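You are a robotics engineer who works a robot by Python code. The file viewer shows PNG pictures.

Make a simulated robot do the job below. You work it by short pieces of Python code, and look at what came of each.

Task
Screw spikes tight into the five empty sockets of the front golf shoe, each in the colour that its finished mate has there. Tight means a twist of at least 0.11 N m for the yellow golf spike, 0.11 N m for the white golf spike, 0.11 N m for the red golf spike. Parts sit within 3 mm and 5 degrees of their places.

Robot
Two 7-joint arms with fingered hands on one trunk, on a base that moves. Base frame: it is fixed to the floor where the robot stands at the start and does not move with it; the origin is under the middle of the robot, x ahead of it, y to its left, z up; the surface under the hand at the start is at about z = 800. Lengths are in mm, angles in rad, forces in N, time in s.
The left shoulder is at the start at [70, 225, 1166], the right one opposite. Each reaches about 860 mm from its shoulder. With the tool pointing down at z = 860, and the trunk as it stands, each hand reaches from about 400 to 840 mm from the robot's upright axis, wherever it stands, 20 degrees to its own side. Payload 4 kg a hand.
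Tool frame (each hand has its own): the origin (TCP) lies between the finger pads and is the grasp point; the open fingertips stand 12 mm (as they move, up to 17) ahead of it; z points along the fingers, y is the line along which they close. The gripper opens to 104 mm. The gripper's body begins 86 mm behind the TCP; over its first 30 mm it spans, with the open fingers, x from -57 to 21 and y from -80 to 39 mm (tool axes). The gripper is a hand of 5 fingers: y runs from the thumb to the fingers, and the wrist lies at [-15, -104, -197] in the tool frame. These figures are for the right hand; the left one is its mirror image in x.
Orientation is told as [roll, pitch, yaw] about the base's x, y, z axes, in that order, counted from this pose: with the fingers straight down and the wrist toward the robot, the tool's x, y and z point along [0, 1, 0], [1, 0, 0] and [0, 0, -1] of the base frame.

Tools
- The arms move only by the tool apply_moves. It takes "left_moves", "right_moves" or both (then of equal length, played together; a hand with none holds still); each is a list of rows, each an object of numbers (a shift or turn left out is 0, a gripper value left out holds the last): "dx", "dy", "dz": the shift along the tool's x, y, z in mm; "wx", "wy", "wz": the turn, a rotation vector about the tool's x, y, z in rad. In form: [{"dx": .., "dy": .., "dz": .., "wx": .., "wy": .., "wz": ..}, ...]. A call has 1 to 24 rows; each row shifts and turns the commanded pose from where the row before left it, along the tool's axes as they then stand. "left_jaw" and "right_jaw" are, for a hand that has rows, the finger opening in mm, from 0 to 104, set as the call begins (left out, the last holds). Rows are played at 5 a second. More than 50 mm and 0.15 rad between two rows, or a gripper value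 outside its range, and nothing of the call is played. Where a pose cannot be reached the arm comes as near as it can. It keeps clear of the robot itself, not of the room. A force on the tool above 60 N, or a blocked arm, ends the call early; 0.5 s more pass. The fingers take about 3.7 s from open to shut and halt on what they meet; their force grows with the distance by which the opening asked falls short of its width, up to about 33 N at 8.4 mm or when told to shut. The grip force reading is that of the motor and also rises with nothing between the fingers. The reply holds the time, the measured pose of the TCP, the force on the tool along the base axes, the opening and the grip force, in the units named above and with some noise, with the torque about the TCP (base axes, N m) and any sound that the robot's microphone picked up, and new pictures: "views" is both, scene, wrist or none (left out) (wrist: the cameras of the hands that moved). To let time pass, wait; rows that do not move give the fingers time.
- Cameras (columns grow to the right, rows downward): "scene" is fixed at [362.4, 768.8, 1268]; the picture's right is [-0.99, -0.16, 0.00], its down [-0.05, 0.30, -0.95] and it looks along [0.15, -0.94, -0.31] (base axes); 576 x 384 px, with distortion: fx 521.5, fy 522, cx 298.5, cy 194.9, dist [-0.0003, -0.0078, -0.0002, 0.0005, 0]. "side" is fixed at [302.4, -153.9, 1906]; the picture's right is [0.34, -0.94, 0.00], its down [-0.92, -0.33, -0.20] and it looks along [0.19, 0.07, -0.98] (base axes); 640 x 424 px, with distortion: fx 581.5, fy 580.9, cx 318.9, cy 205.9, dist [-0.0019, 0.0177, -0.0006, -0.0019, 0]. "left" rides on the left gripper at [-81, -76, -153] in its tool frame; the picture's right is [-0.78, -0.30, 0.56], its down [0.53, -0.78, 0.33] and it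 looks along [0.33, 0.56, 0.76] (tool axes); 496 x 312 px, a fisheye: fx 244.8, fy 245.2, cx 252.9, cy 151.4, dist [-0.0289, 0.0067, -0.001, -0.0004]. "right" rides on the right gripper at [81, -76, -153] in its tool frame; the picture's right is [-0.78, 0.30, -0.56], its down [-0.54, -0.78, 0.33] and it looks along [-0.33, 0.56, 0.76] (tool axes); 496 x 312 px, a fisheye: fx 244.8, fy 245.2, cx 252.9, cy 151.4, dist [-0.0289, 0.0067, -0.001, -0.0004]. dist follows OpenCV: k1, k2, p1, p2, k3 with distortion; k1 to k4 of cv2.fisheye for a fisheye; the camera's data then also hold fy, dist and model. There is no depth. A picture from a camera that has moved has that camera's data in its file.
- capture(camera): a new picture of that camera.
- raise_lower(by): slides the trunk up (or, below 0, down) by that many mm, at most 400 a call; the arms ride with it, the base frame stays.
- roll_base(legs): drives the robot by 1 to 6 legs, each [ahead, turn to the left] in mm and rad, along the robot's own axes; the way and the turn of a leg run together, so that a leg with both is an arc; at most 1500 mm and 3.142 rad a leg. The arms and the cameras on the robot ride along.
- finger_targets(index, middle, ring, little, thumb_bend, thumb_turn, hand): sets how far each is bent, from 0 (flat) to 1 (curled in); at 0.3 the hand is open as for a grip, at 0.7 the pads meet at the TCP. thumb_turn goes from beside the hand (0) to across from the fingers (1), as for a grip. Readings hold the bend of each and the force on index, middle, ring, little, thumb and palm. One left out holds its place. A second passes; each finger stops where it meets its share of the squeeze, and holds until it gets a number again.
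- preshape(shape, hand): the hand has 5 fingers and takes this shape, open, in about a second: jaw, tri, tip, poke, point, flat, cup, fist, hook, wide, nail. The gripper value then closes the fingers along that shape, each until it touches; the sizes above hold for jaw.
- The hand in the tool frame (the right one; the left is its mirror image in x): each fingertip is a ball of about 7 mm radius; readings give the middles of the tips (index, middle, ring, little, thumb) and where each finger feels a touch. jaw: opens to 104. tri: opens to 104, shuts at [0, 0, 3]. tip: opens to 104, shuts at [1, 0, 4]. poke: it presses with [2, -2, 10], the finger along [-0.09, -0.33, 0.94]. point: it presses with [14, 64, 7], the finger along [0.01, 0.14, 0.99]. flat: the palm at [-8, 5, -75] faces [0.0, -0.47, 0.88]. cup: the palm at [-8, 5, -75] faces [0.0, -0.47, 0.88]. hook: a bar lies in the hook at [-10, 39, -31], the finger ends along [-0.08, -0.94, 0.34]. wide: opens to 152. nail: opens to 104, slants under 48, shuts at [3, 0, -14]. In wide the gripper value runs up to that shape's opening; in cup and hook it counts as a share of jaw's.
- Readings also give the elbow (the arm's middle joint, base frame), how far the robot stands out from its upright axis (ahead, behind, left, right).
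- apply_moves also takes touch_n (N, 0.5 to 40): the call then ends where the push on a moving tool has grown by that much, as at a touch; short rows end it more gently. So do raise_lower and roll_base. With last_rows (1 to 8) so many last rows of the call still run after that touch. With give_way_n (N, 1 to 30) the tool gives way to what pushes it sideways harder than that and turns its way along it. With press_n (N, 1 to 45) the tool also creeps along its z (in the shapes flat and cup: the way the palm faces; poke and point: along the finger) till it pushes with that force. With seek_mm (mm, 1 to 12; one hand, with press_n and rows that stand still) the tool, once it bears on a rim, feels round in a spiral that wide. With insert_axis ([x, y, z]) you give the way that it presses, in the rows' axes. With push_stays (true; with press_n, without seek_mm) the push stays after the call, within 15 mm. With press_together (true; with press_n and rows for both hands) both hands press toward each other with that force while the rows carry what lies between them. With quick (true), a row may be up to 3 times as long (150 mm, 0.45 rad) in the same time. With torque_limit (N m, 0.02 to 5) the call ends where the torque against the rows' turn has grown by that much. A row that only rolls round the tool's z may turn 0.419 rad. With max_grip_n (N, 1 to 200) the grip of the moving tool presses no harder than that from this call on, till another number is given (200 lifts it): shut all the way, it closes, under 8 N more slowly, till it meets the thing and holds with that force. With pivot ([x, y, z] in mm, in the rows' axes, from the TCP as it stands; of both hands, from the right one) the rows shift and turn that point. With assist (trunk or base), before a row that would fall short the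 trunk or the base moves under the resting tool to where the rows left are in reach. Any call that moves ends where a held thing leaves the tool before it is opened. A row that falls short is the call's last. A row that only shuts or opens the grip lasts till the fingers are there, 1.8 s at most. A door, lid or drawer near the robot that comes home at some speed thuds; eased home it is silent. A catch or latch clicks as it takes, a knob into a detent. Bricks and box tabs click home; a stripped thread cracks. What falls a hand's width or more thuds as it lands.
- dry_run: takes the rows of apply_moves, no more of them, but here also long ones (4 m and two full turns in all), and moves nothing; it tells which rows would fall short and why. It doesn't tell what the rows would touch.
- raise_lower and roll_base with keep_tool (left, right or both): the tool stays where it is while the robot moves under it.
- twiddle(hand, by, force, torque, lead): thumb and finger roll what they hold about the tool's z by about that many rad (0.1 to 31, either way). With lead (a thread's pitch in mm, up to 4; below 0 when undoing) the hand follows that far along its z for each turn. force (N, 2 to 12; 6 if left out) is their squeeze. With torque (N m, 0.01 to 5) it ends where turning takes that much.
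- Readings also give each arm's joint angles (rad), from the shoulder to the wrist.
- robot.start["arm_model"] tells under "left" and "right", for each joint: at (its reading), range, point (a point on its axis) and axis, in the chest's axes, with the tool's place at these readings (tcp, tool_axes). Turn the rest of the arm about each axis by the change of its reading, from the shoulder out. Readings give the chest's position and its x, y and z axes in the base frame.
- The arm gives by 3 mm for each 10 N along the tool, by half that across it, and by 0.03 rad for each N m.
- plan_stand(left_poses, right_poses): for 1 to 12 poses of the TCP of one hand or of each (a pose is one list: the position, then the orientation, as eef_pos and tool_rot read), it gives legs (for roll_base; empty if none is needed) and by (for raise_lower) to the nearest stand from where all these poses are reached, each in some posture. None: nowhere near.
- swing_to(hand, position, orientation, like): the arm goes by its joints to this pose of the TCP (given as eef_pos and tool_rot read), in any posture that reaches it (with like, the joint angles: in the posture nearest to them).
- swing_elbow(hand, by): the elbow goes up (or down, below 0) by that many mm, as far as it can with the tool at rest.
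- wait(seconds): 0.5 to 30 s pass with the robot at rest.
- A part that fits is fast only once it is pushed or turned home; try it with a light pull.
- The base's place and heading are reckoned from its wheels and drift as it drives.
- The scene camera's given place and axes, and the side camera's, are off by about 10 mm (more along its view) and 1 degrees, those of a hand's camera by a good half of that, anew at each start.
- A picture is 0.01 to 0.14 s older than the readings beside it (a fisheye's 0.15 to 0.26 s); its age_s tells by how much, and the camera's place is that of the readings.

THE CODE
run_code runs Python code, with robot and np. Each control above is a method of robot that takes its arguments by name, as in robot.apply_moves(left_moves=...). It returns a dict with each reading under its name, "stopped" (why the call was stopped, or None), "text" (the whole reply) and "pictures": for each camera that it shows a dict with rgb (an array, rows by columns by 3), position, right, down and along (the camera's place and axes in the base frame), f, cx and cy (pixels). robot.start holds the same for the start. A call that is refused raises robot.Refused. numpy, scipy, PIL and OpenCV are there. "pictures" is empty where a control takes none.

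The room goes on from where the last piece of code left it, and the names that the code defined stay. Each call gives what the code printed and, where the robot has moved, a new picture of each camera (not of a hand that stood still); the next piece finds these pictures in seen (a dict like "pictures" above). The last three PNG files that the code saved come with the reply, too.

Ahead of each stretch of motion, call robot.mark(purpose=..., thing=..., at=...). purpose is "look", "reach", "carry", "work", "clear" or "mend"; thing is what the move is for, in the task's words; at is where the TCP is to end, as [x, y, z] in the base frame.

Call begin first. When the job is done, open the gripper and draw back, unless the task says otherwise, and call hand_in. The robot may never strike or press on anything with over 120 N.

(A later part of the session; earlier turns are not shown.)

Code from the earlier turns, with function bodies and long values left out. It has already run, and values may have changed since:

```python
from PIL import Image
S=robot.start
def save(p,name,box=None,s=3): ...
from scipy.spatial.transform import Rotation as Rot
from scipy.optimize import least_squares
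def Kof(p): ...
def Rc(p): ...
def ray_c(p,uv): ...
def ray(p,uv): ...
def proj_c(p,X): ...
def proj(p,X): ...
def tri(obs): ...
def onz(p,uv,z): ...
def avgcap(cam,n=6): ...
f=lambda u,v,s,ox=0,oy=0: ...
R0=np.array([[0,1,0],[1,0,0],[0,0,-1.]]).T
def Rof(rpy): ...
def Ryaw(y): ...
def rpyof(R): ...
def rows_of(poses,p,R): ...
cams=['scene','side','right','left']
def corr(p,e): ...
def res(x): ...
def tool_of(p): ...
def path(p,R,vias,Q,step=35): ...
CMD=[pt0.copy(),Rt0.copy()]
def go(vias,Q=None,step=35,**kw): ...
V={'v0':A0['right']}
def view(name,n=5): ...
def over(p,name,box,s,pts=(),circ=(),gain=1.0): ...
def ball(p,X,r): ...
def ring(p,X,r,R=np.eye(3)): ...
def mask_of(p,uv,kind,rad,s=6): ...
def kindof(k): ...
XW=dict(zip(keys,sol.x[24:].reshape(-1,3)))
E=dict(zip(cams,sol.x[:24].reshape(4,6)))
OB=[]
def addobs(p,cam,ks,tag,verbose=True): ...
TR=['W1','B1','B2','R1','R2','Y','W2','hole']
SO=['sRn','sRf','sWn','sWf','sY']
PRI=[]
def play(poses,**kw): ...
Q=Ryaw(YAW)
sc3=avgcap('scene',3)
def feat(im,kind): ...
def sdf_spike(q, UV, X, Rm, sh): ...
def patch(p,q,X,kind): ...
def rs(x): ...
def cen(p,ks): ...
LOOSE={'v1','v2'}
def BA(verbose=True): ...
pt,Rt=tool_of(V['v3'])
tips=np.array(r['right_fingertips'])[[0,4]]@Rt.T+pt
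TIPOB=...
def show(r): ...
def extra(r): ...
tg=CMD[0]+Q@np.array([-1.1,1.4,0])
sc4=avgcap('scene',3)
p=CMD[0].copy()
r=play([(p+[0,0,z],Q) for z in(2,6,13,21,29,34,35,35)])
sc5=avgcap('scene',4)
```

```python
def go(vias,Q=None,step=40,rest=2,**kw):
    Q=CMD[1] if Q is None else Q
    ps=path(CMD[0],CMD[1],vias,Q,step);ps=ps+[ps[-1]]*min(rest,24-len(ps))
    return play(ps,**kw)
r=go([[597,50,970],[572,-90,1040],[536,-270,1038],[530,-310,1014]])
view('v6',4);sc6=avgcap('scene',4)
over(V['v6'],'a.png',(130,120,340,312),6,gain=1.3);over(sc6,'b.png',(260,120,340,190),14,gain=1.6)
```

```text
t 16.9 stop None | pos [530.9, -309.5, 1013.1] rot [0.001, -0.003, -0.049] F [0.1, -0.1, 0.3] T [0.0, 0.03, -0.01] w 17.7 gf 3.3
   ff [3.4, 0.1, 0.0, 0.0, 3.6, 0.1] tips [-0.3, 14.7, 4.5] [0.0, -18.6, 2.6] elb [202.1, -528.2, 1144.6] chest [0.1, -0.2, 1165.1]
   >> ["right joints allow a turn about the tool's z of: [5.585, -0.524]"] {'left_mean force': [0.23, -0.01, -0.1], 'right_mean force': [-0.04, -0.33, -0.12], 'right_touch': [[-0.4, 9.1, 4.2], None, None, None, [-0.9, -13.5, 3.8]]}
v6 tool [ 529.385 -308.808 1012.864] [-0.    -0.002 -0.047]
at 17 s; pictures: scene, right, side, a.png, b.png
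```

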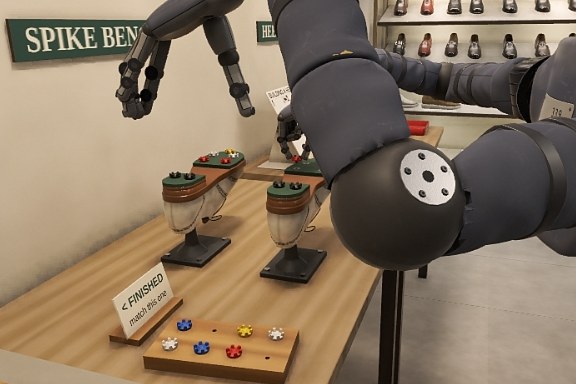

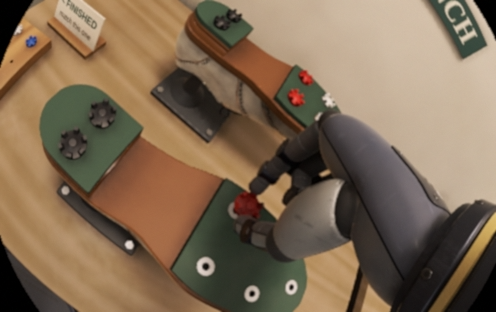

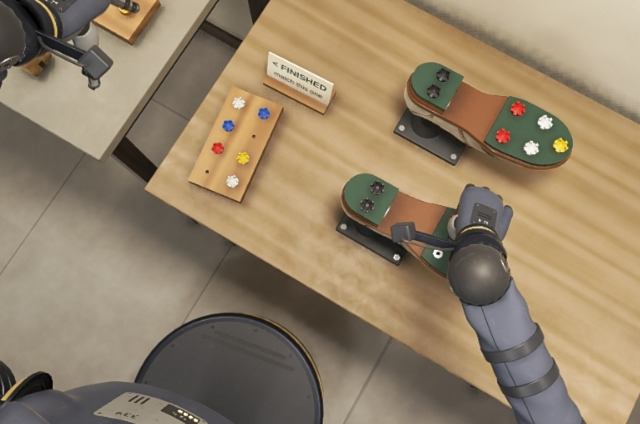

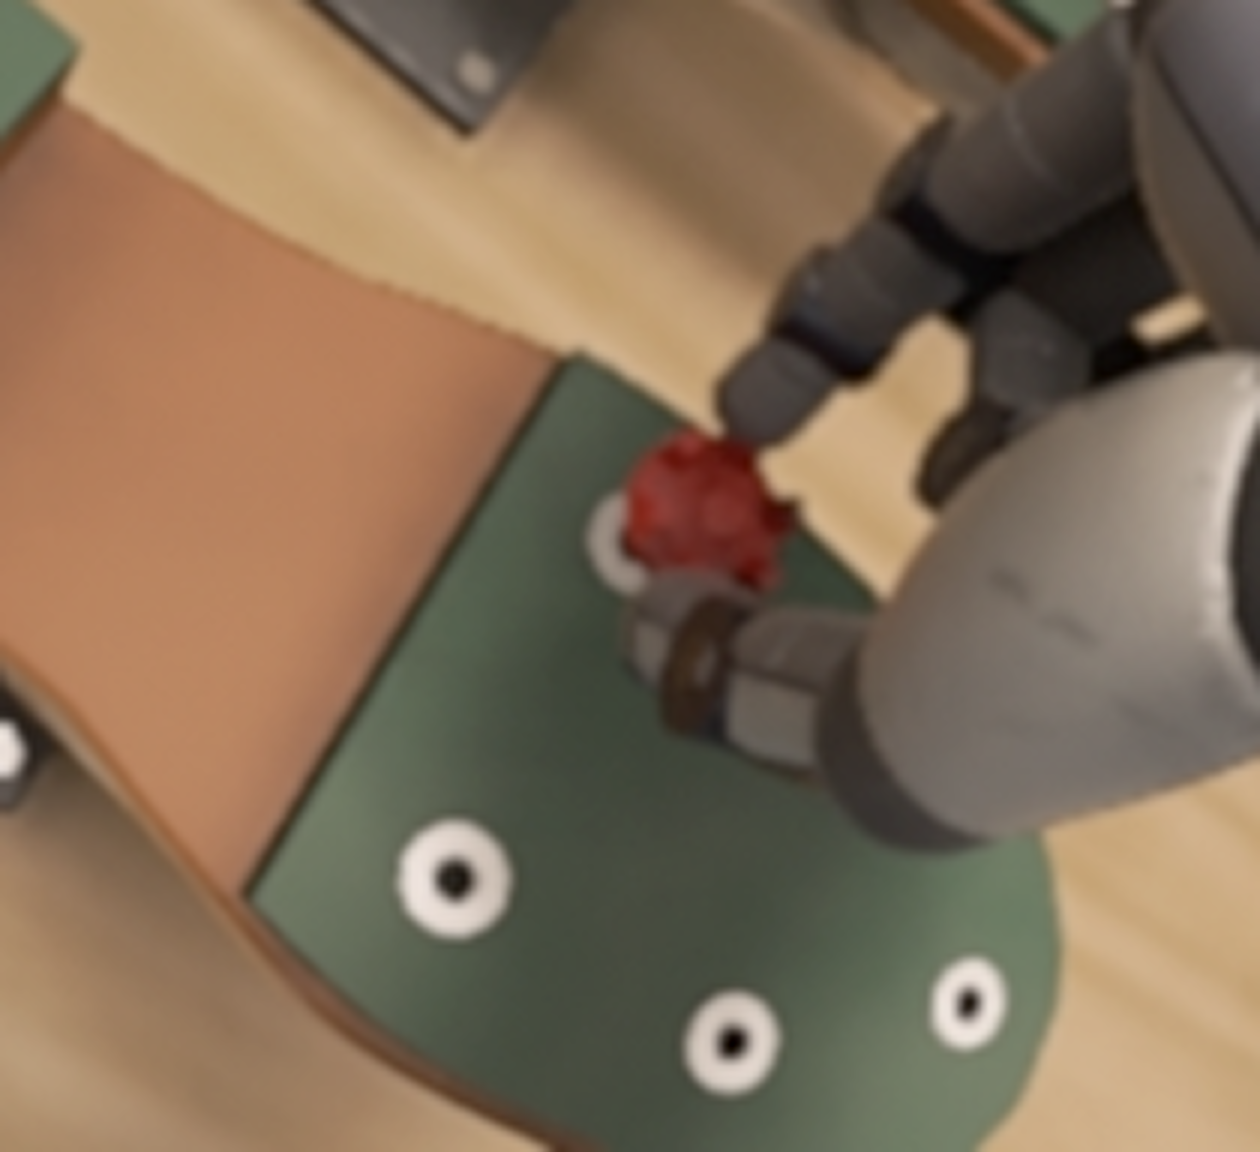

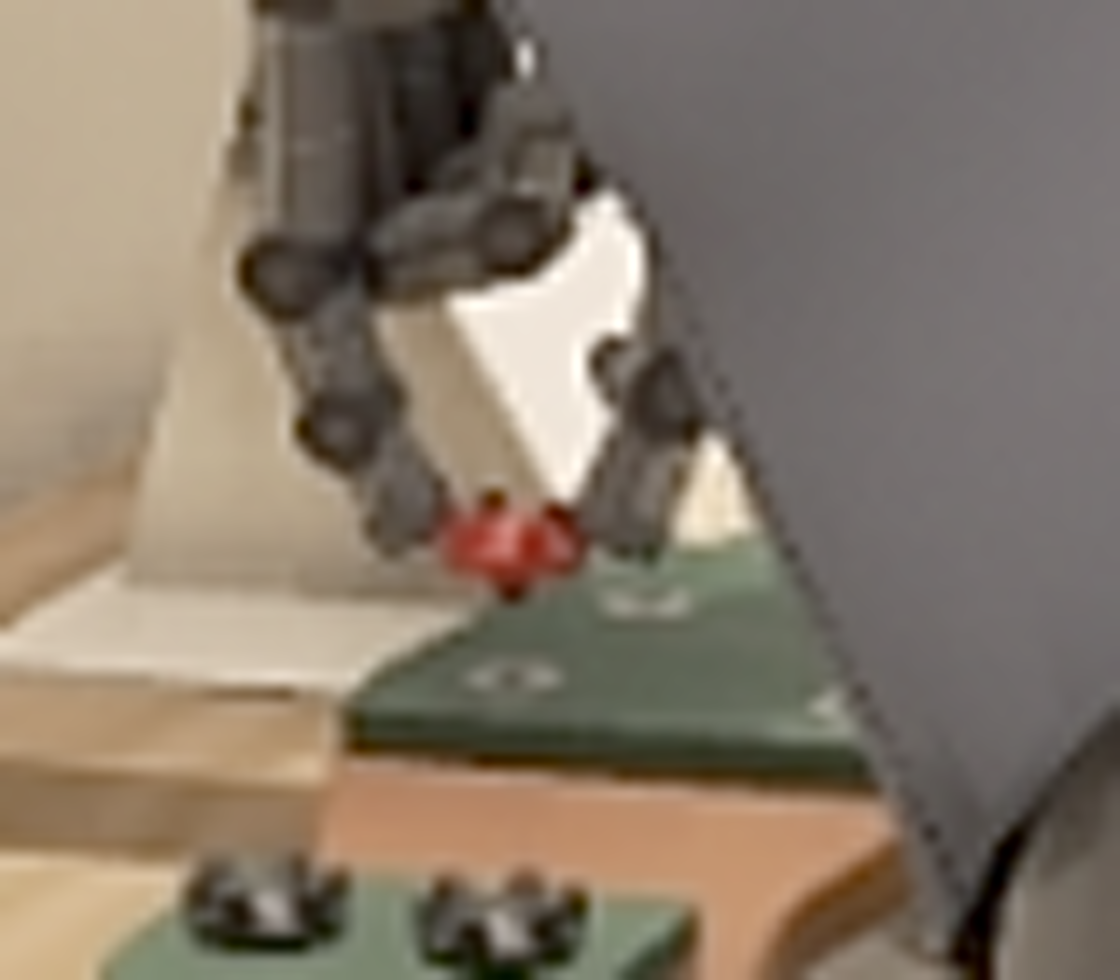

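```python
addobs(V['v4'],'right',['W1','B2','R2','hole'],'v4',False);addobs(V['v5'],'right',['W1','B1','B2','R2','Y','hole'],'v5',False);LOOSE.add('v5')
addobs(V['v6'],'right',['sRn','sWn','sY','Kf','Kn','mRn','B1'],'v6')
BA()
def resect(p,ks):
    q=corr(p,E['right']);uvs=[];Xs=[]
    for k in ks:
        kind,rr_=kindof(k);rad=rr_*p['f']/np.linalg.norm(XW[k]-q['position']);m=mask_of(p,proj(q,XW[k])[0],kind,rad)
        if m is not None:m=mask_of(p,m[0],kind,rad)
        if m is None: print(k,'not seen');continue
        uvs.append(m[0]);Xs.append(XW[k])
    fr=lambda d:np.r_[(proj(corr(p,E['right']+d),Xs)-uvs).ravel()/.2,d/[2,2,2,.001,.001,.001]]
    s=least_squares(fr,np.zeros(6),x_scale='jac');q=corr(p,E['right']+s.x)
    pt,Rt=tool_of(corr(p,s.x));print('resect: res',s.fun[:-6]*.2,'tool',pt,rpyof(Rt),'minus cmd',pt-CMD[0])
    return q,pt,Rt
def spike_lines(q,X,Rm,sh):
    rd,t,r0,r1,z1,rp=sh
    c=[ring(q,X,11,Rm),ring(q,X+Rm[:,2]*6,3,Rm)]
    for k in range(6): c.append(ring(q,X+Rm@[9.7*np.cos(k*np.pi/3),9.7*np.sin(k*np.pi/3),8.5],1.2,Rm))
    return c
data=[]
for n,ks in(('v2',['R1','R2']),('v3',['R1','R2']),('v5',['R2'])):
    q,_,_=resect(V[n],['W1','B2','R2','hole'])
    for k in ks: data.append((q,k,*patch(V[n],q,XW[k],'R')))
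def rs(x):
    out=[]
    for j,(q,k,UV,al) in enumerate(data):
        X=np.r_[XW[k][:2]+(x[7:9] if k=='R1' else x[9:11]),XW['hole'][2]]
        out.append(1/(1+np.exp(sdf_spike(q,UV,X,Rot.from_euler('z',x[6]).as_matrix(),x[:6])/.5))-al)
    out.append((x[:6]-[11,3,9,10,7,2])*np.array([.3,.3,.3,.3,.3,2]))
    return np.concatenate(out)
so=least_squares(rs,np.r_[11,3,9,10,7,2,-.03,np.zeros(4)]);print(so.cost,so.x);SH=so.x[:6]
def inhand(p,kind,z=12.0,name=None,spin0=0.0,tilt=True):
    q=corr(p,E['right']);pt,Rt=tool_of(p);UV,al=patch(p,q,pt+Rt@[-.5,-1,z-4.5],kind)
    keep=np.ones(len(UV),bool)
    for tp,rr_ in(([0,-18.3,2.8],10.5),([0,-21,-8],11),([0,15,4.3],8.5)): keep&=np.linalg.norm(UV-proj(q,pt+Rt@tp)[0],axis=1)>rr_
    UV,al=UV[keep],al[keep]
    def pose(x):
        Rm=Rt@Rot.from_rotvec([x[3],x[4],0]).as_matrix()@R0.T@Rot.from_euler('z',x[2]).as_matrix()
        return pt+Rt@[x[0],x[1],z-8]-8*Rm[:,2],Rm
    fr=lambda x:np.r_[1/(1+np.exp(sdf_spike(q,UV,*pose(x),SH)/.5))-al,x[3:]*(8 if tilt else 1000)]
    s=least_squares(fr,[-.5,-1,spin0,0,0],x_scale=[1,1,.1,.1,.1]);X,Rm=pose(s.x);st=Rt.T@(X-5*Rm[:,2]-pt)
    print('inhand',s.x,'cost',round(s.cost,1),'stem tip in tool',st)
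    im=over(p,name,(220,175,280,235),12,circ=spike_lines(q,X,Rm,SH),gain=1.6)
    return st,im
ims=[inhand(V[n],'R')[1] for n in('v3','v4','v5','v6')]
for n in('v3','v4','v5','v6'):inhand(V[n],'R',tilt=False)
Image.fromarray(np.vstack([np.hstack(ims[:2]),np.hstack(ims[2:])])).save('a.png')
q,pt,Rt=resect(V['v6'],['sRn','sWn','sY','Kf','Kn','mRn']);print('socket in tool',Rt.T@(XW['sRf']-pt))
over(V['v6'],'b.png',(190,175,280,285),10,circ=[ring(q,XW[k],rr_) for k in SO for rr_ in(8,2.7)],gain=1.5)
```

```text
v6 sRn [204.974 266.097] [-0.608  1.309] 0.98
v6 sWn [251.616 293.405] [-0.287  1.334] 0.94
v6 sY [290.955 286.844] [-0.293  1.207] 0.9
v6 Kf [101.813 114.552] [-0.314  1.691] 1.06
v6 Kn [ 72.745 144.31 ] [-0.024  2.13 ] 1.07
v6 mRn [295.539  97.378] [-0.189  0.855] 1.01
v6 B1 [30.79  40.908] [0.012 0.928] 0.99
side rms 0.09 [] 
scene rms 0.2 [('R2', array([ 0.164, -0.619]))] 
left rms 0.08 [] 
v0 rms 0.09 [] (array([-0.049, -0.097, -0.039]), array([-0.,  0., -0.]))
v1 rms 0.08 [] (array([-0.686, -1.267, -0.912]), array([-0.,  0., -0.]))
v2 rms 0.07 [] (array([-0.459,  0.254,  5.261]), array([0., 0., 0.]))
v3 rms 0.06 [] (array([-0.19 ,  0.421, -0.358]), array([-0., -0.,  0.]))
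v4 rms 0.1 [] (array([ 0.35 , -0.303, -0.005]), array([0., 0., 0.]))
v5 rms 0.12 [] (array([-0.08 ,  1.87 ,  0.971]), array([0.001, 0.001, 0.   ]))
v6 rms 0.06 [] (array([0.191, 0.145, 0.225]), array([ 0.001, -0.   ,  0.   ]))
tip right [-0.776 -0.949]
tip right [0.345 0.94 ]
tip scene [-0.526  0.618]
tip scene [-0.122  0.248]
tip scene [-0.476 -0.197]
tip scene [-0.569 -0.809]
tip right [ 0.068 -0.582]
tip right [0.294 1.329]
scene [ 1.99  -6.347 -5.248 -0.002  0.006  0.012]
side [ 5.634  2.213 -4.565 -0.002 -0.    -0.001]
right [-1.003 -3.393  2.497  0.002  0.005  0.003]
left [-2.365 -2.662  2.485  0.004 -0.004 -0.001]
W1 [654.196 136.002 826.594]
B1 [651.423  81.931 826.456]
B2 [604.06  138.389 826.571]
R1 [601.121  84.432 826.276]
R2 [553.86  140.451 826.295]
Y [551.307  87.033 826.435]
W2 [501.171  89.318 826.674]
hole [503.776 143.365 821.814]
sRn [ 473.725 -300.058  982.267]
sRf [ 528.626 -310.543  982.28 ]
sWn [ 463.071 -349.308  982.29 ]
sWf [ 514.192 -358.847  982.256]
sY [ 478.461 -392.644  982.285]
Kf [ 541.88  -174.03   985.683]
mRn [ 696.62  -342.362  986.593]
resect: res [ 0.099 -0.094 -0.051 -0.023 -0.106  0.068  0.08   0.022] tool [593.937  83.637 876.239] [-0.001 -0.001 -0.046] minus cmd [  63.937  393.637 -137.761]
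resect: res [-0.052  0.008  0.016 -0.018  0.081  0.025 -0.059 -0.01 ] tool [600.059  85.785 833.499] [-0.    -0.002 -0.046] minus cmd [  70.059  395.785 -180.501]
resect: res [ 0.213  0.039 -0.122 -0.06  -0.218  0.018  0.145 -0.007] tool [601.607  83.862 868.592] [ 0.001 -0.002 -0.047] minus cmd [  71.607  393.862 -145.408]
36.28390245330905 [11.098  3.988  9.436  9.635  6.438  2.644 -0.036  0.867 -0.52   0.129 -0.156]
inhand [-1.975  2.056 -0.023 -0.01  -0.012] cost 2.6 stem tip in tool [-2.136  2.189 16.998]
inhand [-1.267 -0.569 -0.041 -0.     0.002] cost 7.3 stem tip in tool [-1.239 -0.565 17.   ]
inhand [-0.598 -1.279 -0.05   0.034  0.024] cost 19.3 stem tip in tool [-0.292 -1.722 16.989]
inhand [-0.589 -1.155 -0.094  0.048  0.042] cost 4.4 stem tip in tool [-0.042 -1.772 16.974]
inhand [-2.037  2.1   -0.022 -0.    -0.   ] cost 2.6 stem tip in tool [-2.037  2.1   17.   ]
inhand [-1.256 -0.568 -0.042 -0.     0.   ] cost 7.3 stem tip in tool [-1.256 -0.568 17.   ]
inhand [-0.469 -1.492 -0.041  0.     0.   ] cost 19.5 stem tip in tool [-0.469 -1.492 17.   ]
inhand [-0.396 -1.366 -0.09   0.     0.   ] cost 4.9 stem tip in tool [-0.395 -1.366 17.   ]
resect: res [ 0.109  0.037 -0.037 -0.041 -0.047 -0.035 -0.022  0.025 -0.053 -0.036  0.024  0.032] tool [ 529.666 -308.532 1013.078] [ 0.    -0.002 -0.047] minus cmd [-0.334  1.468 -0.922]
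socket in tool [-2.059 -1.002 30.796]
at 17 s; pictures: a.png, b.png
```

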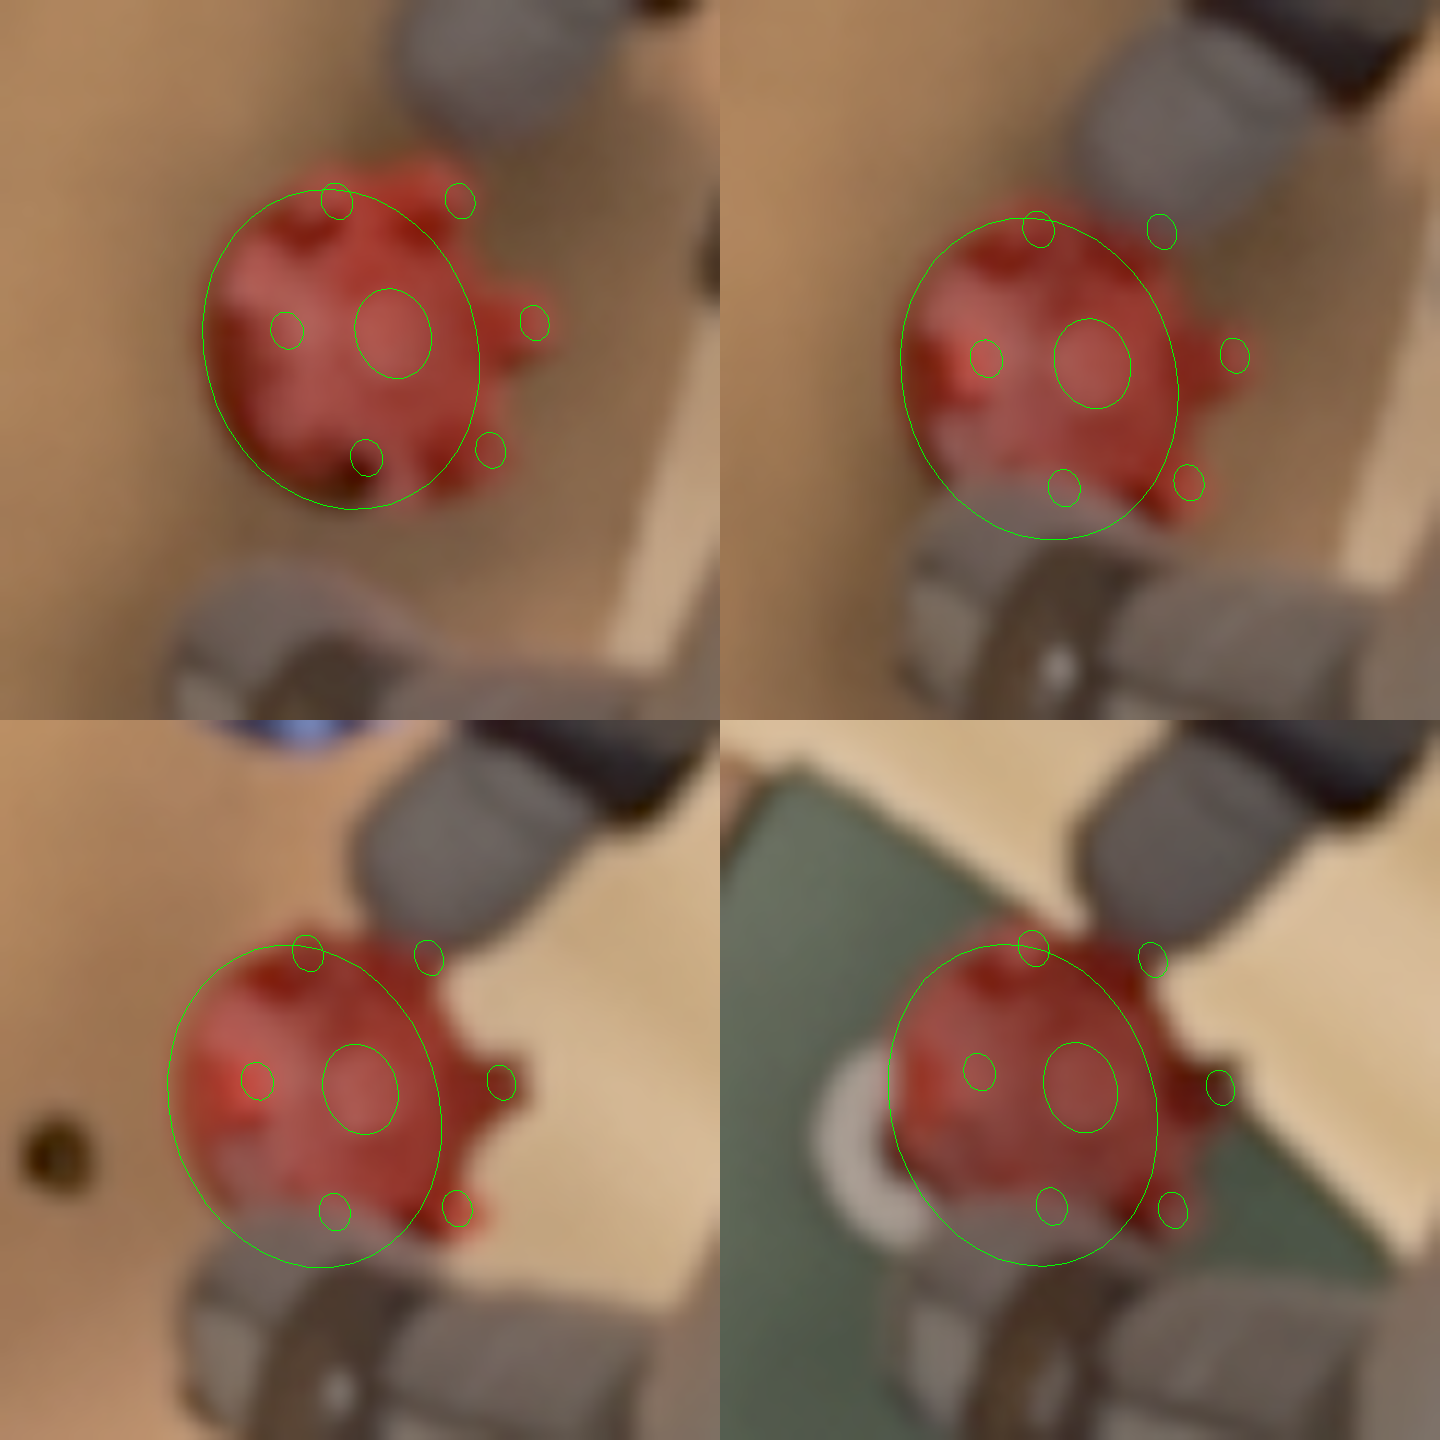

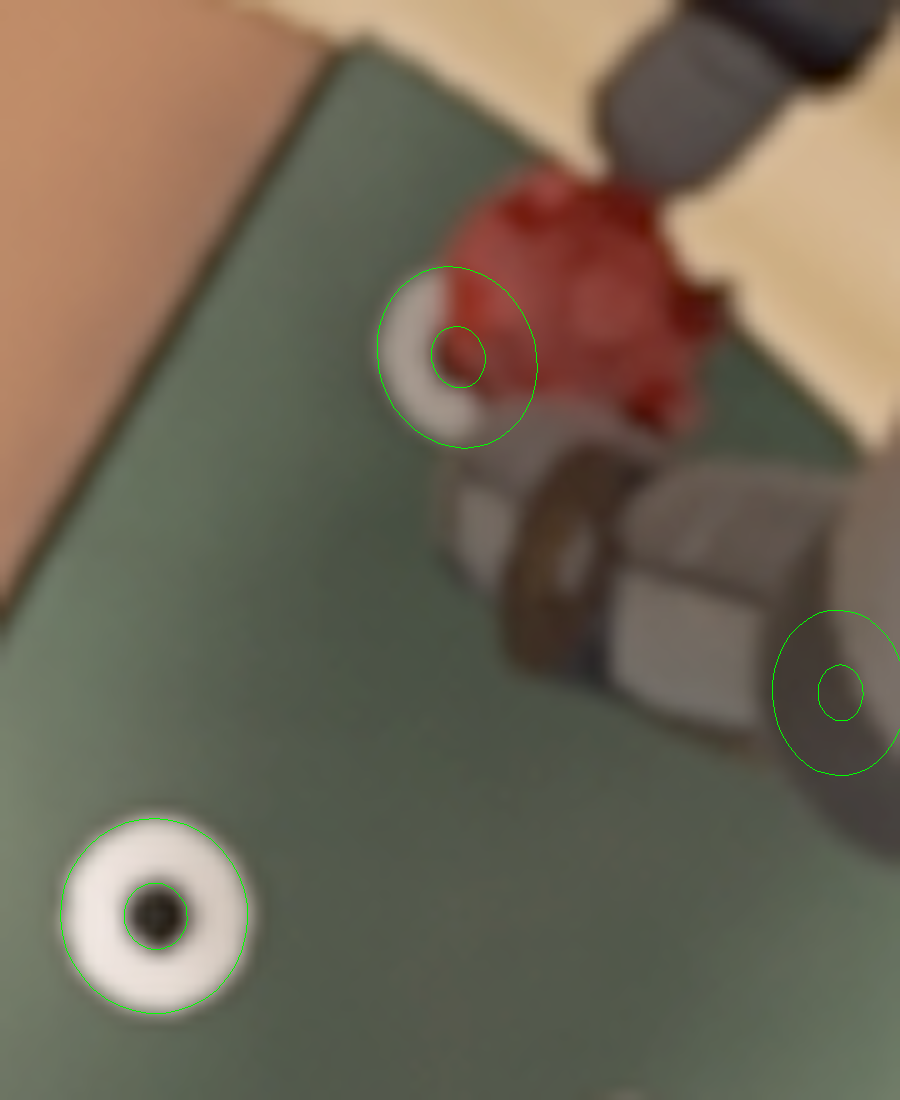

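```python
p=CMD[0].copy()
r=play([(p+Q@d,Q) for d in([-.8,0,4],[-1.3,0,8],[-1.3,0,10],[-1.3,0,10],[-1.3,0,10],[-1.3,0,10])],right_jaw=0,max_grip_n=14)
view('v7',4);sc7=avgcap('scene',4)
q,pt,Rt=resect(V['v7'],['sRn','sWn','sY','Kf','Kn','mRn']);print('socket in tool',Rt.T@(XW['sRf']-pt))
inhand(V['v7'],'R',name='a.png');inhand(V['v7'],'R',tilt=False)
over(sc7,'b.png',(275,140,320,180),24,gain=1.6)
```

```text
t 18.2 stop None | pos [530.9, -310.8, 1004.0] rot [0.001, -0.001, -0.049] F [0.5, -0.6, 0.1] T [0.0, 0.01, 0.0] w 17.2 gf 6.6
   ff [5.9, 0.0, 0.0, 0.0, 5.9, 0.0] tips [-0.3, 14.7, 4.5] [-0.2, -17.4, 3.2] elb [202.2, -527.5, 1142.2] chest [0.1, -0.1, 1165.1]
   >> ["right joints allow a turn about the tool's z of: [5.585, -0.524]"] {'left_mean force': [0.14, 0.41, 0.01], 'right_mean force': [-0.15, -0.25, -0.17], 'right_touch': [[-1.5, 11.1, 4.1], None, None, None, [-0.8, -12.2, 3.8]]}
v7 tool [ 530.876 -310.947 1003.536] [-0.001 -0.002 -0.048]
resect: res [ 0.135  0.057 -0.034 -0.036 -0.096 -0.1   -0.02   0.046 -0.103 -0.063  0.079  0.086] tool [ 529.836 -310.584 1003.414] [-0.    -0.002 -0.048] minus cmd [-0.099  0.714 -0.586]
socket in tool [-0.008 -1.256 21.132]
inhand [-1.589 -0.966  0.027  0.018  0.026] cost 6.6 stem tip in tool [-1.253 -1.194 16.994]
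inhand [-1.476 -1.073  0.028  0.     0.   ] cost 6.7 stem tip in tool [-1.476 -1.073 17.   ]
at 18 s; pictures: scene, right, side, a.png, b.png
```

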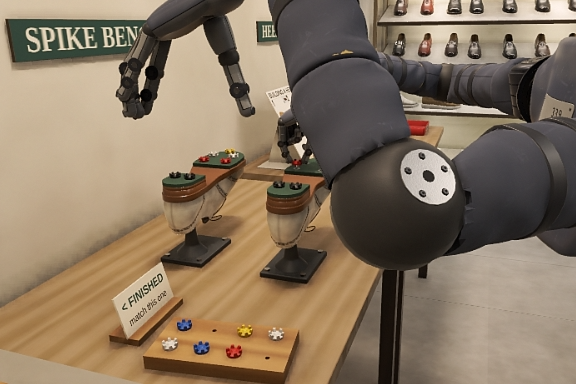

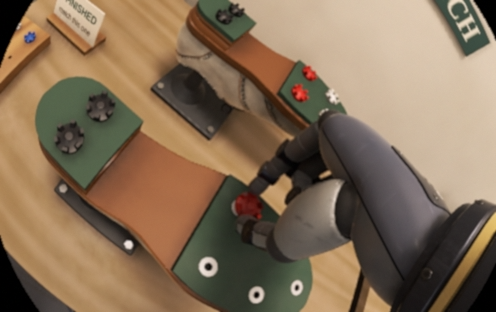

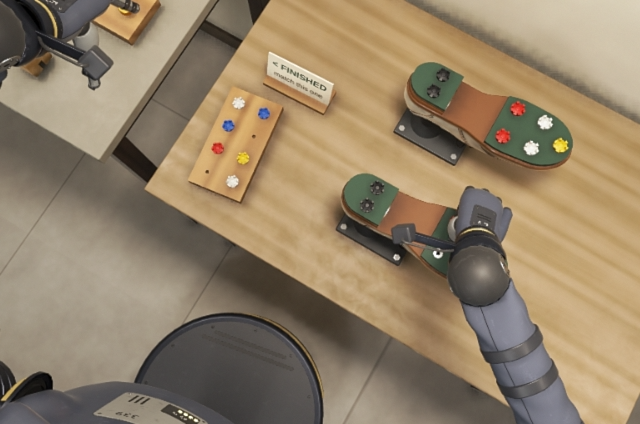

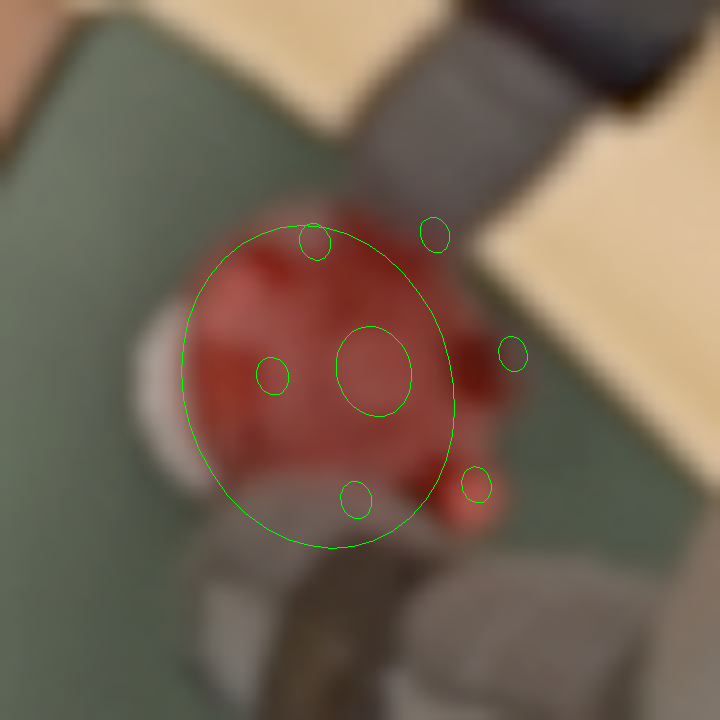

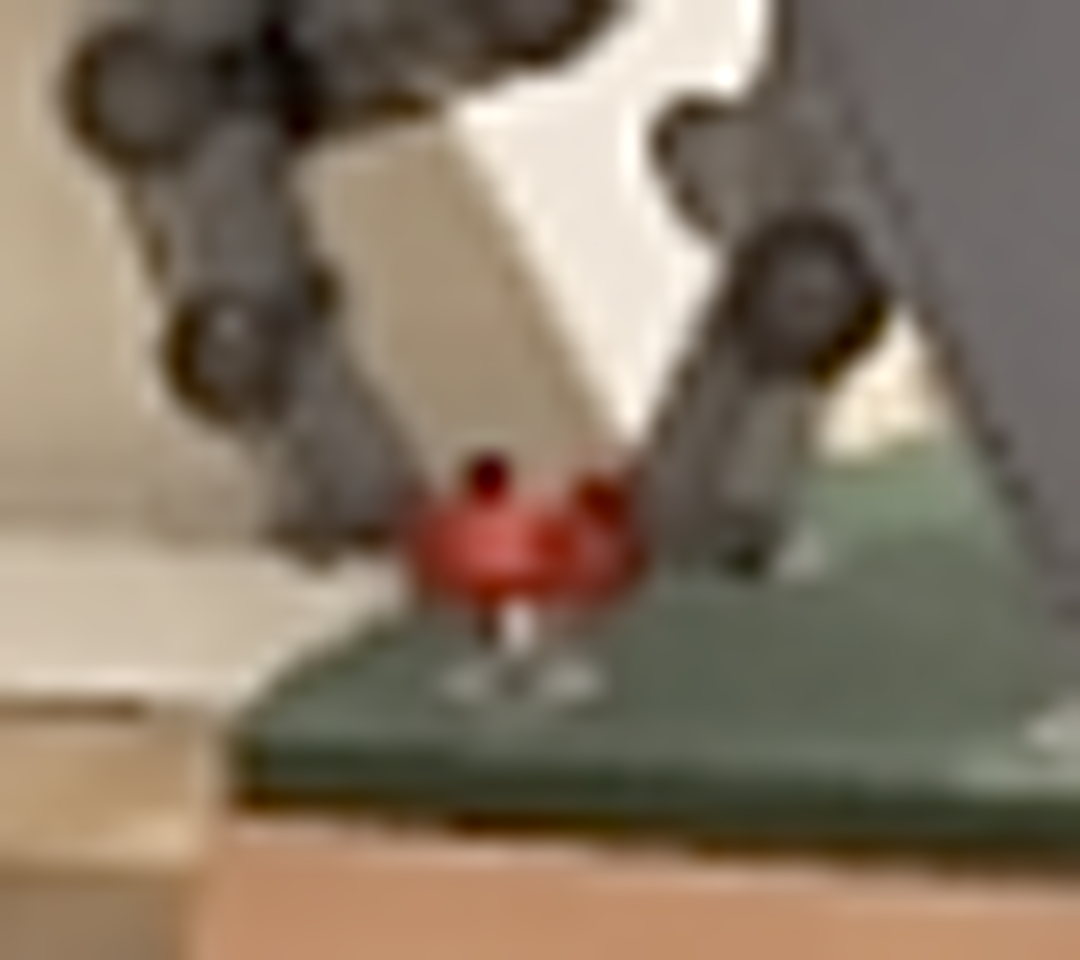

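```python
p=CMD[0].copy()
r=play([(p+Q@[.8,-.1,z],Q) for z in(0.7,1.5,2.2,2.8,3.4,4,4.6,5.2,5.8,6.4,7,7.6,8.2,8.8)],touch_n=2)
view('v8',4);sc8=avgcap('scene',4)
q,pt,Rt=resect(V['v8'],['sRn','sWn','sY','Kf','Kn','mRn']);print('socket in tool',Rt.T@(XW['sRf']-pt))
inhand(V['v8'],'R',name='a.png');inhand(V['v8'],'R',tilt=False)
over(sc8,'b.png',(275,140,320,180),24,gain=1.6)
```

```text
t 20.5 stop stopped in row 9 (right hand): the force on the tool changed by as much as was asked; the commanded pose now lies on the row's line, as far along as the tool got | pos [529.7, -310.6, 998.8] rot [0.001, -0.001, -0.049] F [0.8, 0.3, 1.0] T [0.0, 0.01, 0.0] w 17.5 gf 7.8
   ff [7.4, 0.0, 0.0, 0.1, 6.2, 0.0] tips [-0.4, 13.5, 3.7] [0.9, -17.2, 2.9] elb [201.2, -529.4, 1140.0] chest [0.2, -0.1, 1165.1]
   >> ["right joints allow a turn about the tool's z of: [5.585, -0.524]", "stopped in row 9 (right hand): the force on the tool changed by as much as was asked; the commanded pose now lies on the row's line, as far along as the tool got"] {'right_touch': [[0.6, 10.2, 4.5], None, None, None, [1.3, -13.0, 5.2]]}
v8 tool [ 530.332 -311.389  997.833] [-0.001  0.    -0.046]
resect: res [ 0.183  0.019  0.011 -0.267  0.008 -0.349 -0.226  0.073 -0.322  0.008  0.295  0.458] tool [ 530.19  -310.478  999.185] [-0.001  0.001 -0.045] minus cmd [0.314 0.016 3.985]
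socket in tool [-0.126 -1.55  16.906]
inhand [ 0.113 -1.632 -0.179 -0.082 -0.009] cost 8.0 stem tip in tool [-0.001 -0.567 16.956]
inhand [ 0.074 -1.281 -0.216 -0.    -0.   ] cost 8.4 stem tip in tool [ 0.074 -1.281 17.   ]
at 21 s; pictures: scene, right, side, a.png, b.png
```

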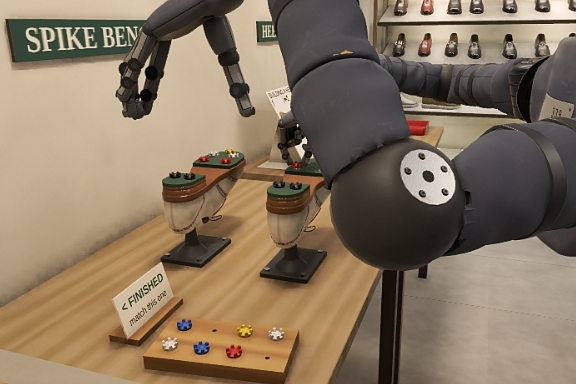

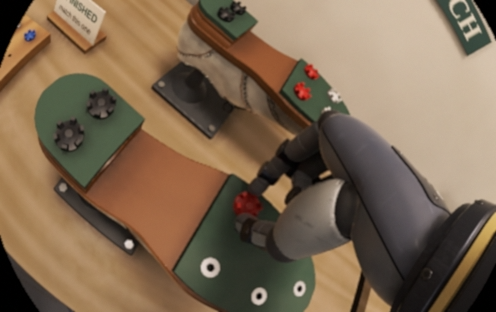

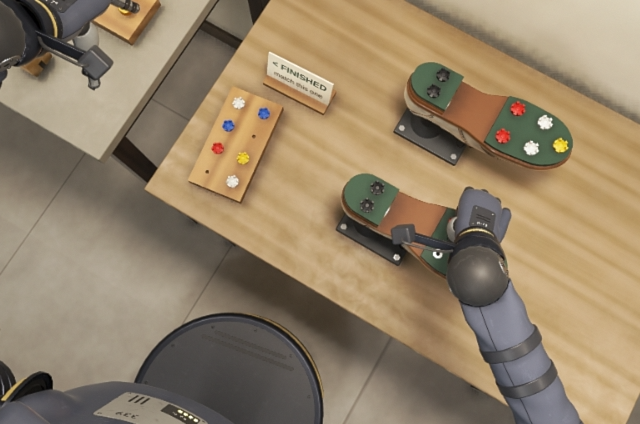

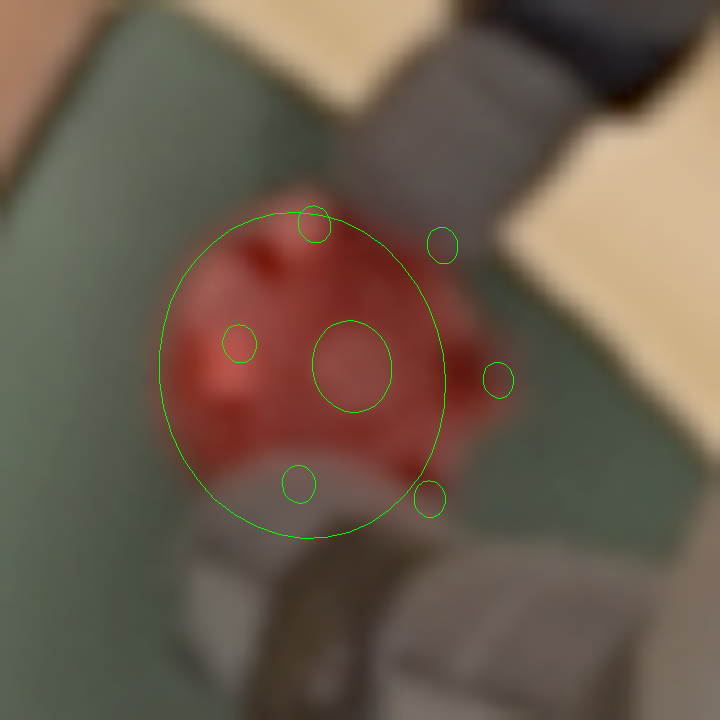

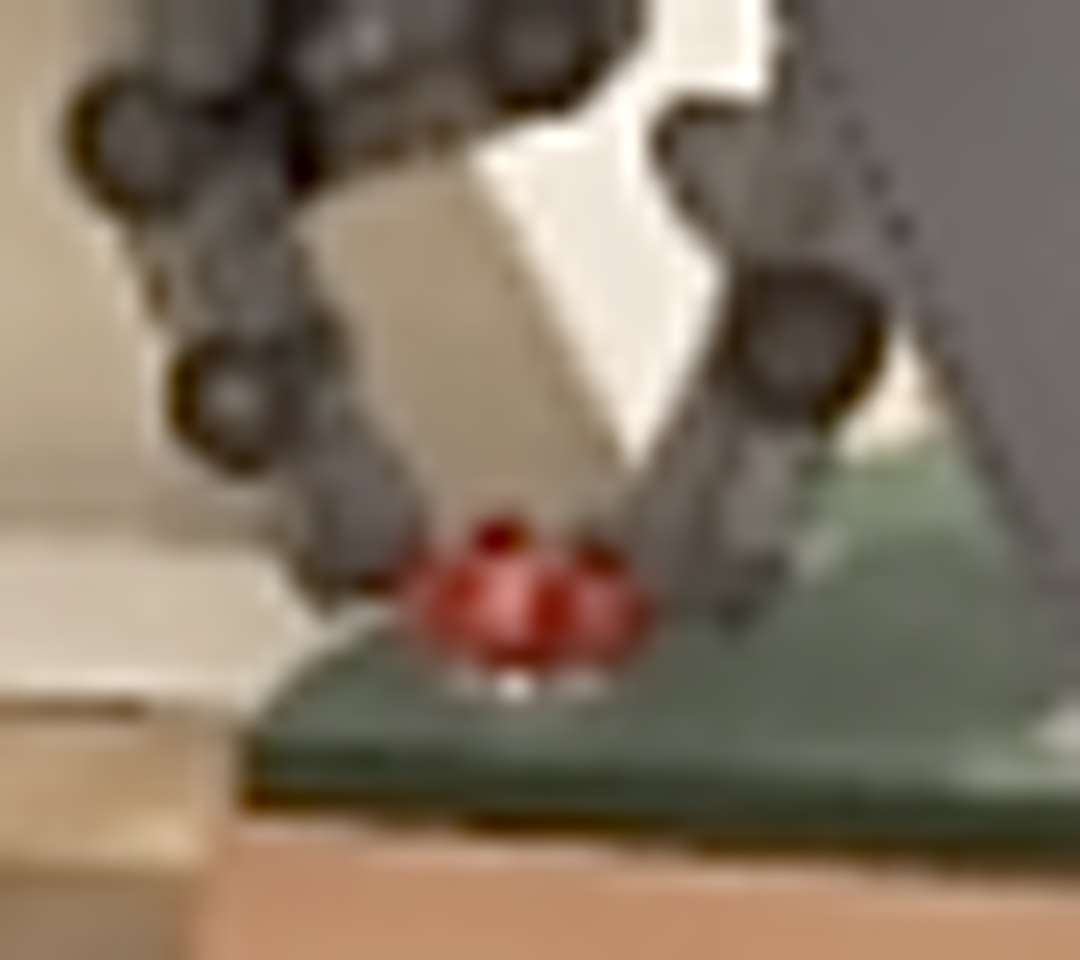

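```python
robot.mark(purpose='work',thing='red golf spike',at=[529.9,-310.5,994.5])
CMD[0]=np.array([CMD[0][0],CMD[0][1],999.0])
r=robot.apply_moves(right_moves=[{}]*5,press_n=3);show(r)
def check(n,sock,kind,ks):
    view(n,4);sc=avgcap('scene',3)
    q,pt,Rt=resect(V[n],ks);st=Rt.T@(XW[sock]-pt);print('socket in tool',st)
    a=inhand(V[n],kind)[1];inhand(V[n],kind,tilt=False)
    b=over(sc,None,(275,145,320,175),24,gain=1.6)
    Image.fromarray(np.hstack([a,b])).save('a.png');return q,pt,Rt
K1=['sRn','sWn','sY','Kf','Kn','mRn']
q,pt,Rt=check('v9','sRf','R',K1)
```

```text
t 21.8 stop None | pos [529.5, -310.4, 998.9] rot [0.001, -0.001, -0.049] F [0.6, 0.0, 3.1] T [-0.04, 0.08, -0.05] w 17.1 gf 14.3
   ff [12.1, 0.1, 0.0, 0.0, 11.3, 0.0] tips [-0.4, 13.5, 3.7] [-0.4, -15.9, 3.0] elb [201.2, -529.4, 1140.0] chest [-0.1, 0.2, 1165.2]
   >> ["right joints allow a turn about the tool's z of: [5.585, -0.524]"] {'left_mean force': [0.02, 0.17, 0.06], 'right_mean force': [0.96, 0.46, 2.45], 'right_touch': [[0.3, 10.2, 3.6], None, None, None, [0.3, -13.7, 5.8]]}
v9 tool [ 530.153 -311.192  997.892] [-0.    -0.    -0.046]
resect: res [ 0.152  0.027 -0.014 -0.296  0.006 -0.358 -0.251  0.091 -0.3    0.015  0.4    0.447] tool [ 529.918 -310.513  999.134] [-0.001 -0.001 -0.045] minus cmd [ 0.042 -0.019  0.134]
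socket in tool [-0.079 -1.301 16.854]
inhand [ 0.017 -1.307 -0.159 -0.071  0.022] cost 10.7 stem tip in tool [ 0.3   -0.386 16.964]
inhand [ 0.118 -0.976 -0.192 -0.     0.   ] cost 11.0 stem tip in tool [ 0.118 -0.976 17.   ]
at 22 s; pictures: scene, side, a.png
```

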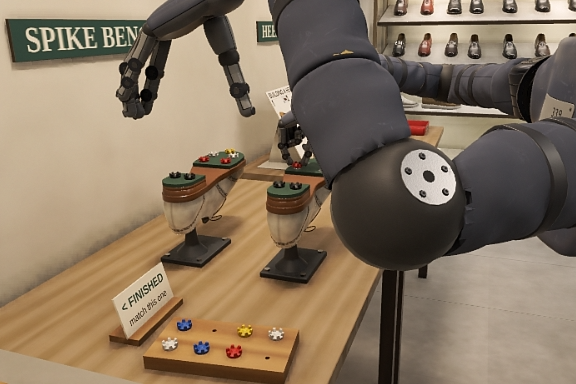

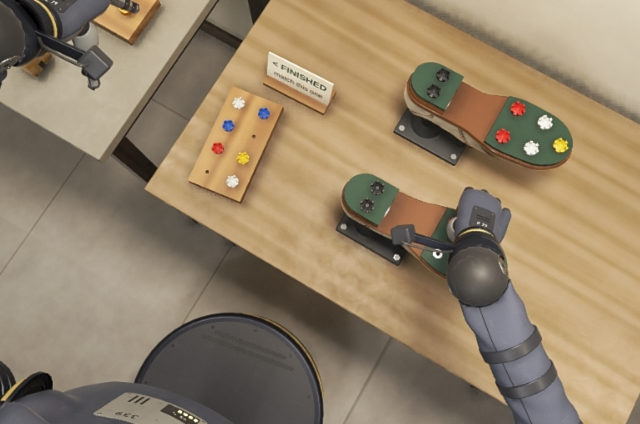

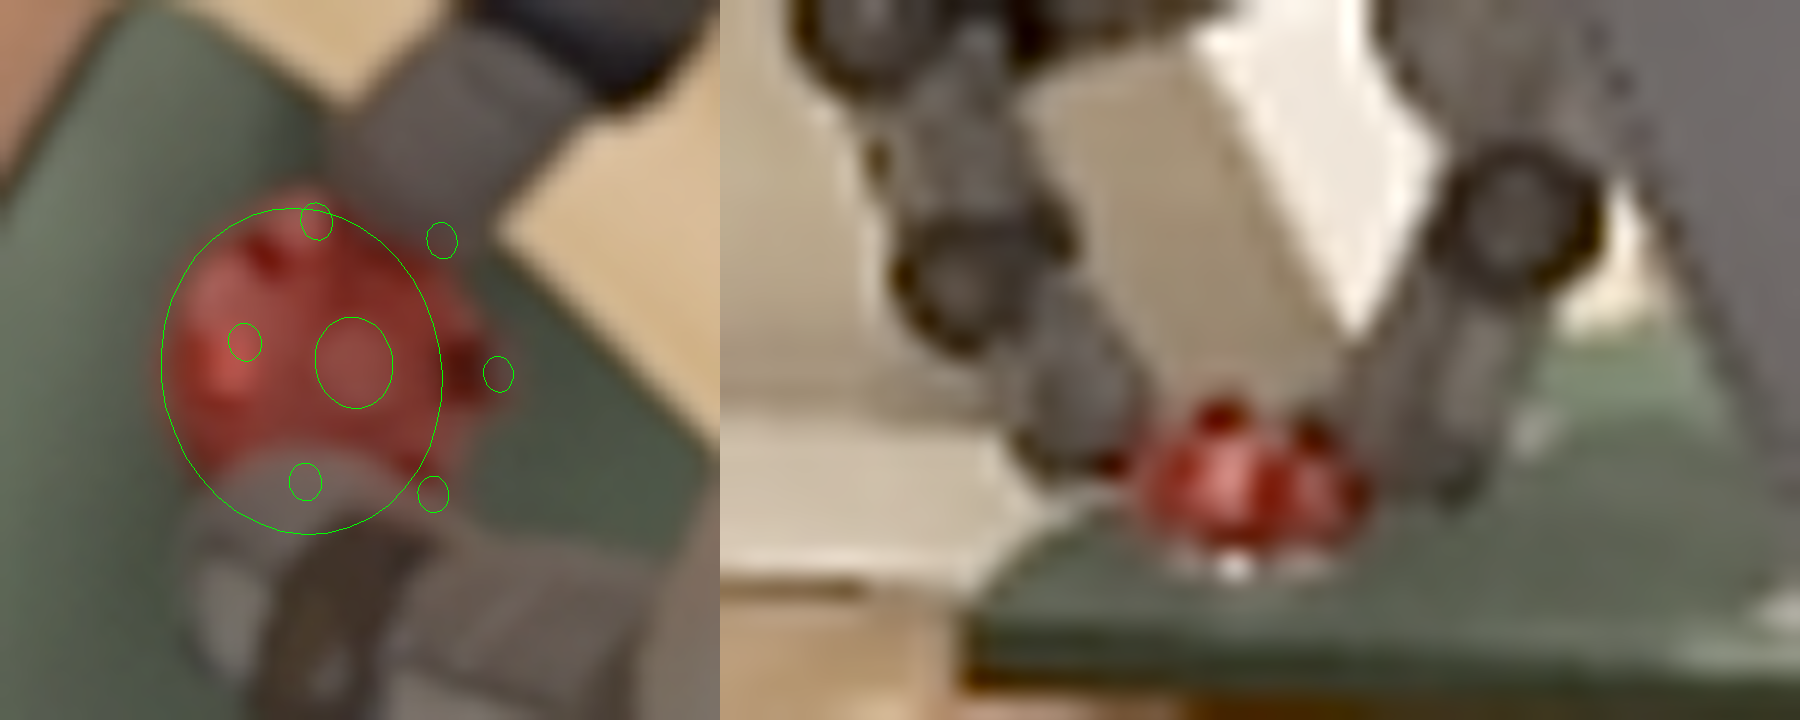

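```python
def resect(p,ks):
    q=corr(p,E['right']);uvs=[];Xs=[]
    for k in ks:
        kind,rr_=kindof(k);rad=rr_*p['f']/np.linalg.norm(XW[k]-q['position']);m=mask_of(p,proj(q,XW[k])[0],kind,rad)
        if m is not None:m=mask_of(p,m[0],kind,rad)
        if m is None: print(k,'not seen');continue
        uvs.append(m[0]);Xs.append(XW[k])
    fr=lambda d:np.r_[(proj(corr(p,E['right']+d),Xs)-uvs).ravel()/.15,d/[2,2,2,.002,.002,.002]]
    s=least_squares(fr,np.zeros(6),x_scale='jac');q=corr(p,E['right']+s.x)
    pt,Rt=tool_of(corr(p,s.x));print('resect: res',(s.fun[:-6]*.15).round(2),'tool',pt,rpyof(Rt),'minus cmd',pt-CMD[0])
    return q,pt,Rt
p=CMD[0].copy()
r=play([(p+Q@d,Q) for d in([0,0,0],[0,0,0],[0,0,0],[0,-.2,1],[0,-.4,2],[0,-.4,2.7],[0,-.4,2.7],[0,-.4,2.7])],right_jaw=27,max_grip_n=8)
q,pt,Rt=check('v10','sRf','R',K1)
```

```text
t 24.2 stop None | pos [528.9, -310.8, 995.1] rot [0.001, -0.001, -0.049] F [-0.7, 0.8, 0.7] T [-0.01, -0.02, 0.01] w 27.8 gf 0.0
   ff [0.1, 0.1, 0.0, 0.0, 0.0, 0.1] tips [-0.1, 20.4, 4.7] [0.0, -20.4, 3.3] elb [198.1, -531.5, 1140.8] chest [0.1, -0.1, 1165.1]
   >> ["right joints allow a turn about the tool's z of: [5.585, -0.524]"] {'left_mean force': [0.0, 0.2, 0.24], 'right_mean force': [0.32, 0.38, -0.37]}
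v10 tool [ 528.369 -311.464  994.076] [ 0.001 -0.001 -0.047]
resect: res [ 0.14 -0.06  0.   -0.23  0.   -0.29 -0.22  0.1  -0.3  -0.02  0.36  0.5 ] tool [ 528.626 -310.788  994.329] [ 0.001 -0.002 -0.044] minus cmd [-0.85  -0.313 -1.971]
socket in tool [ 0.236 -0.029 12.049]
inhand [-1.404  1.597 -0.083 -0.076 -0.116] cost 12.3 stem tip in tool [-2.906  2.583 16.875]
inhand [-1.959  1.991 -0.081 -0.    -0.   ] cost 14.6 stem tip in tool [-1.96   1.991 17.   ]
at 24 s; pictures: scene, right, side, a.png
```

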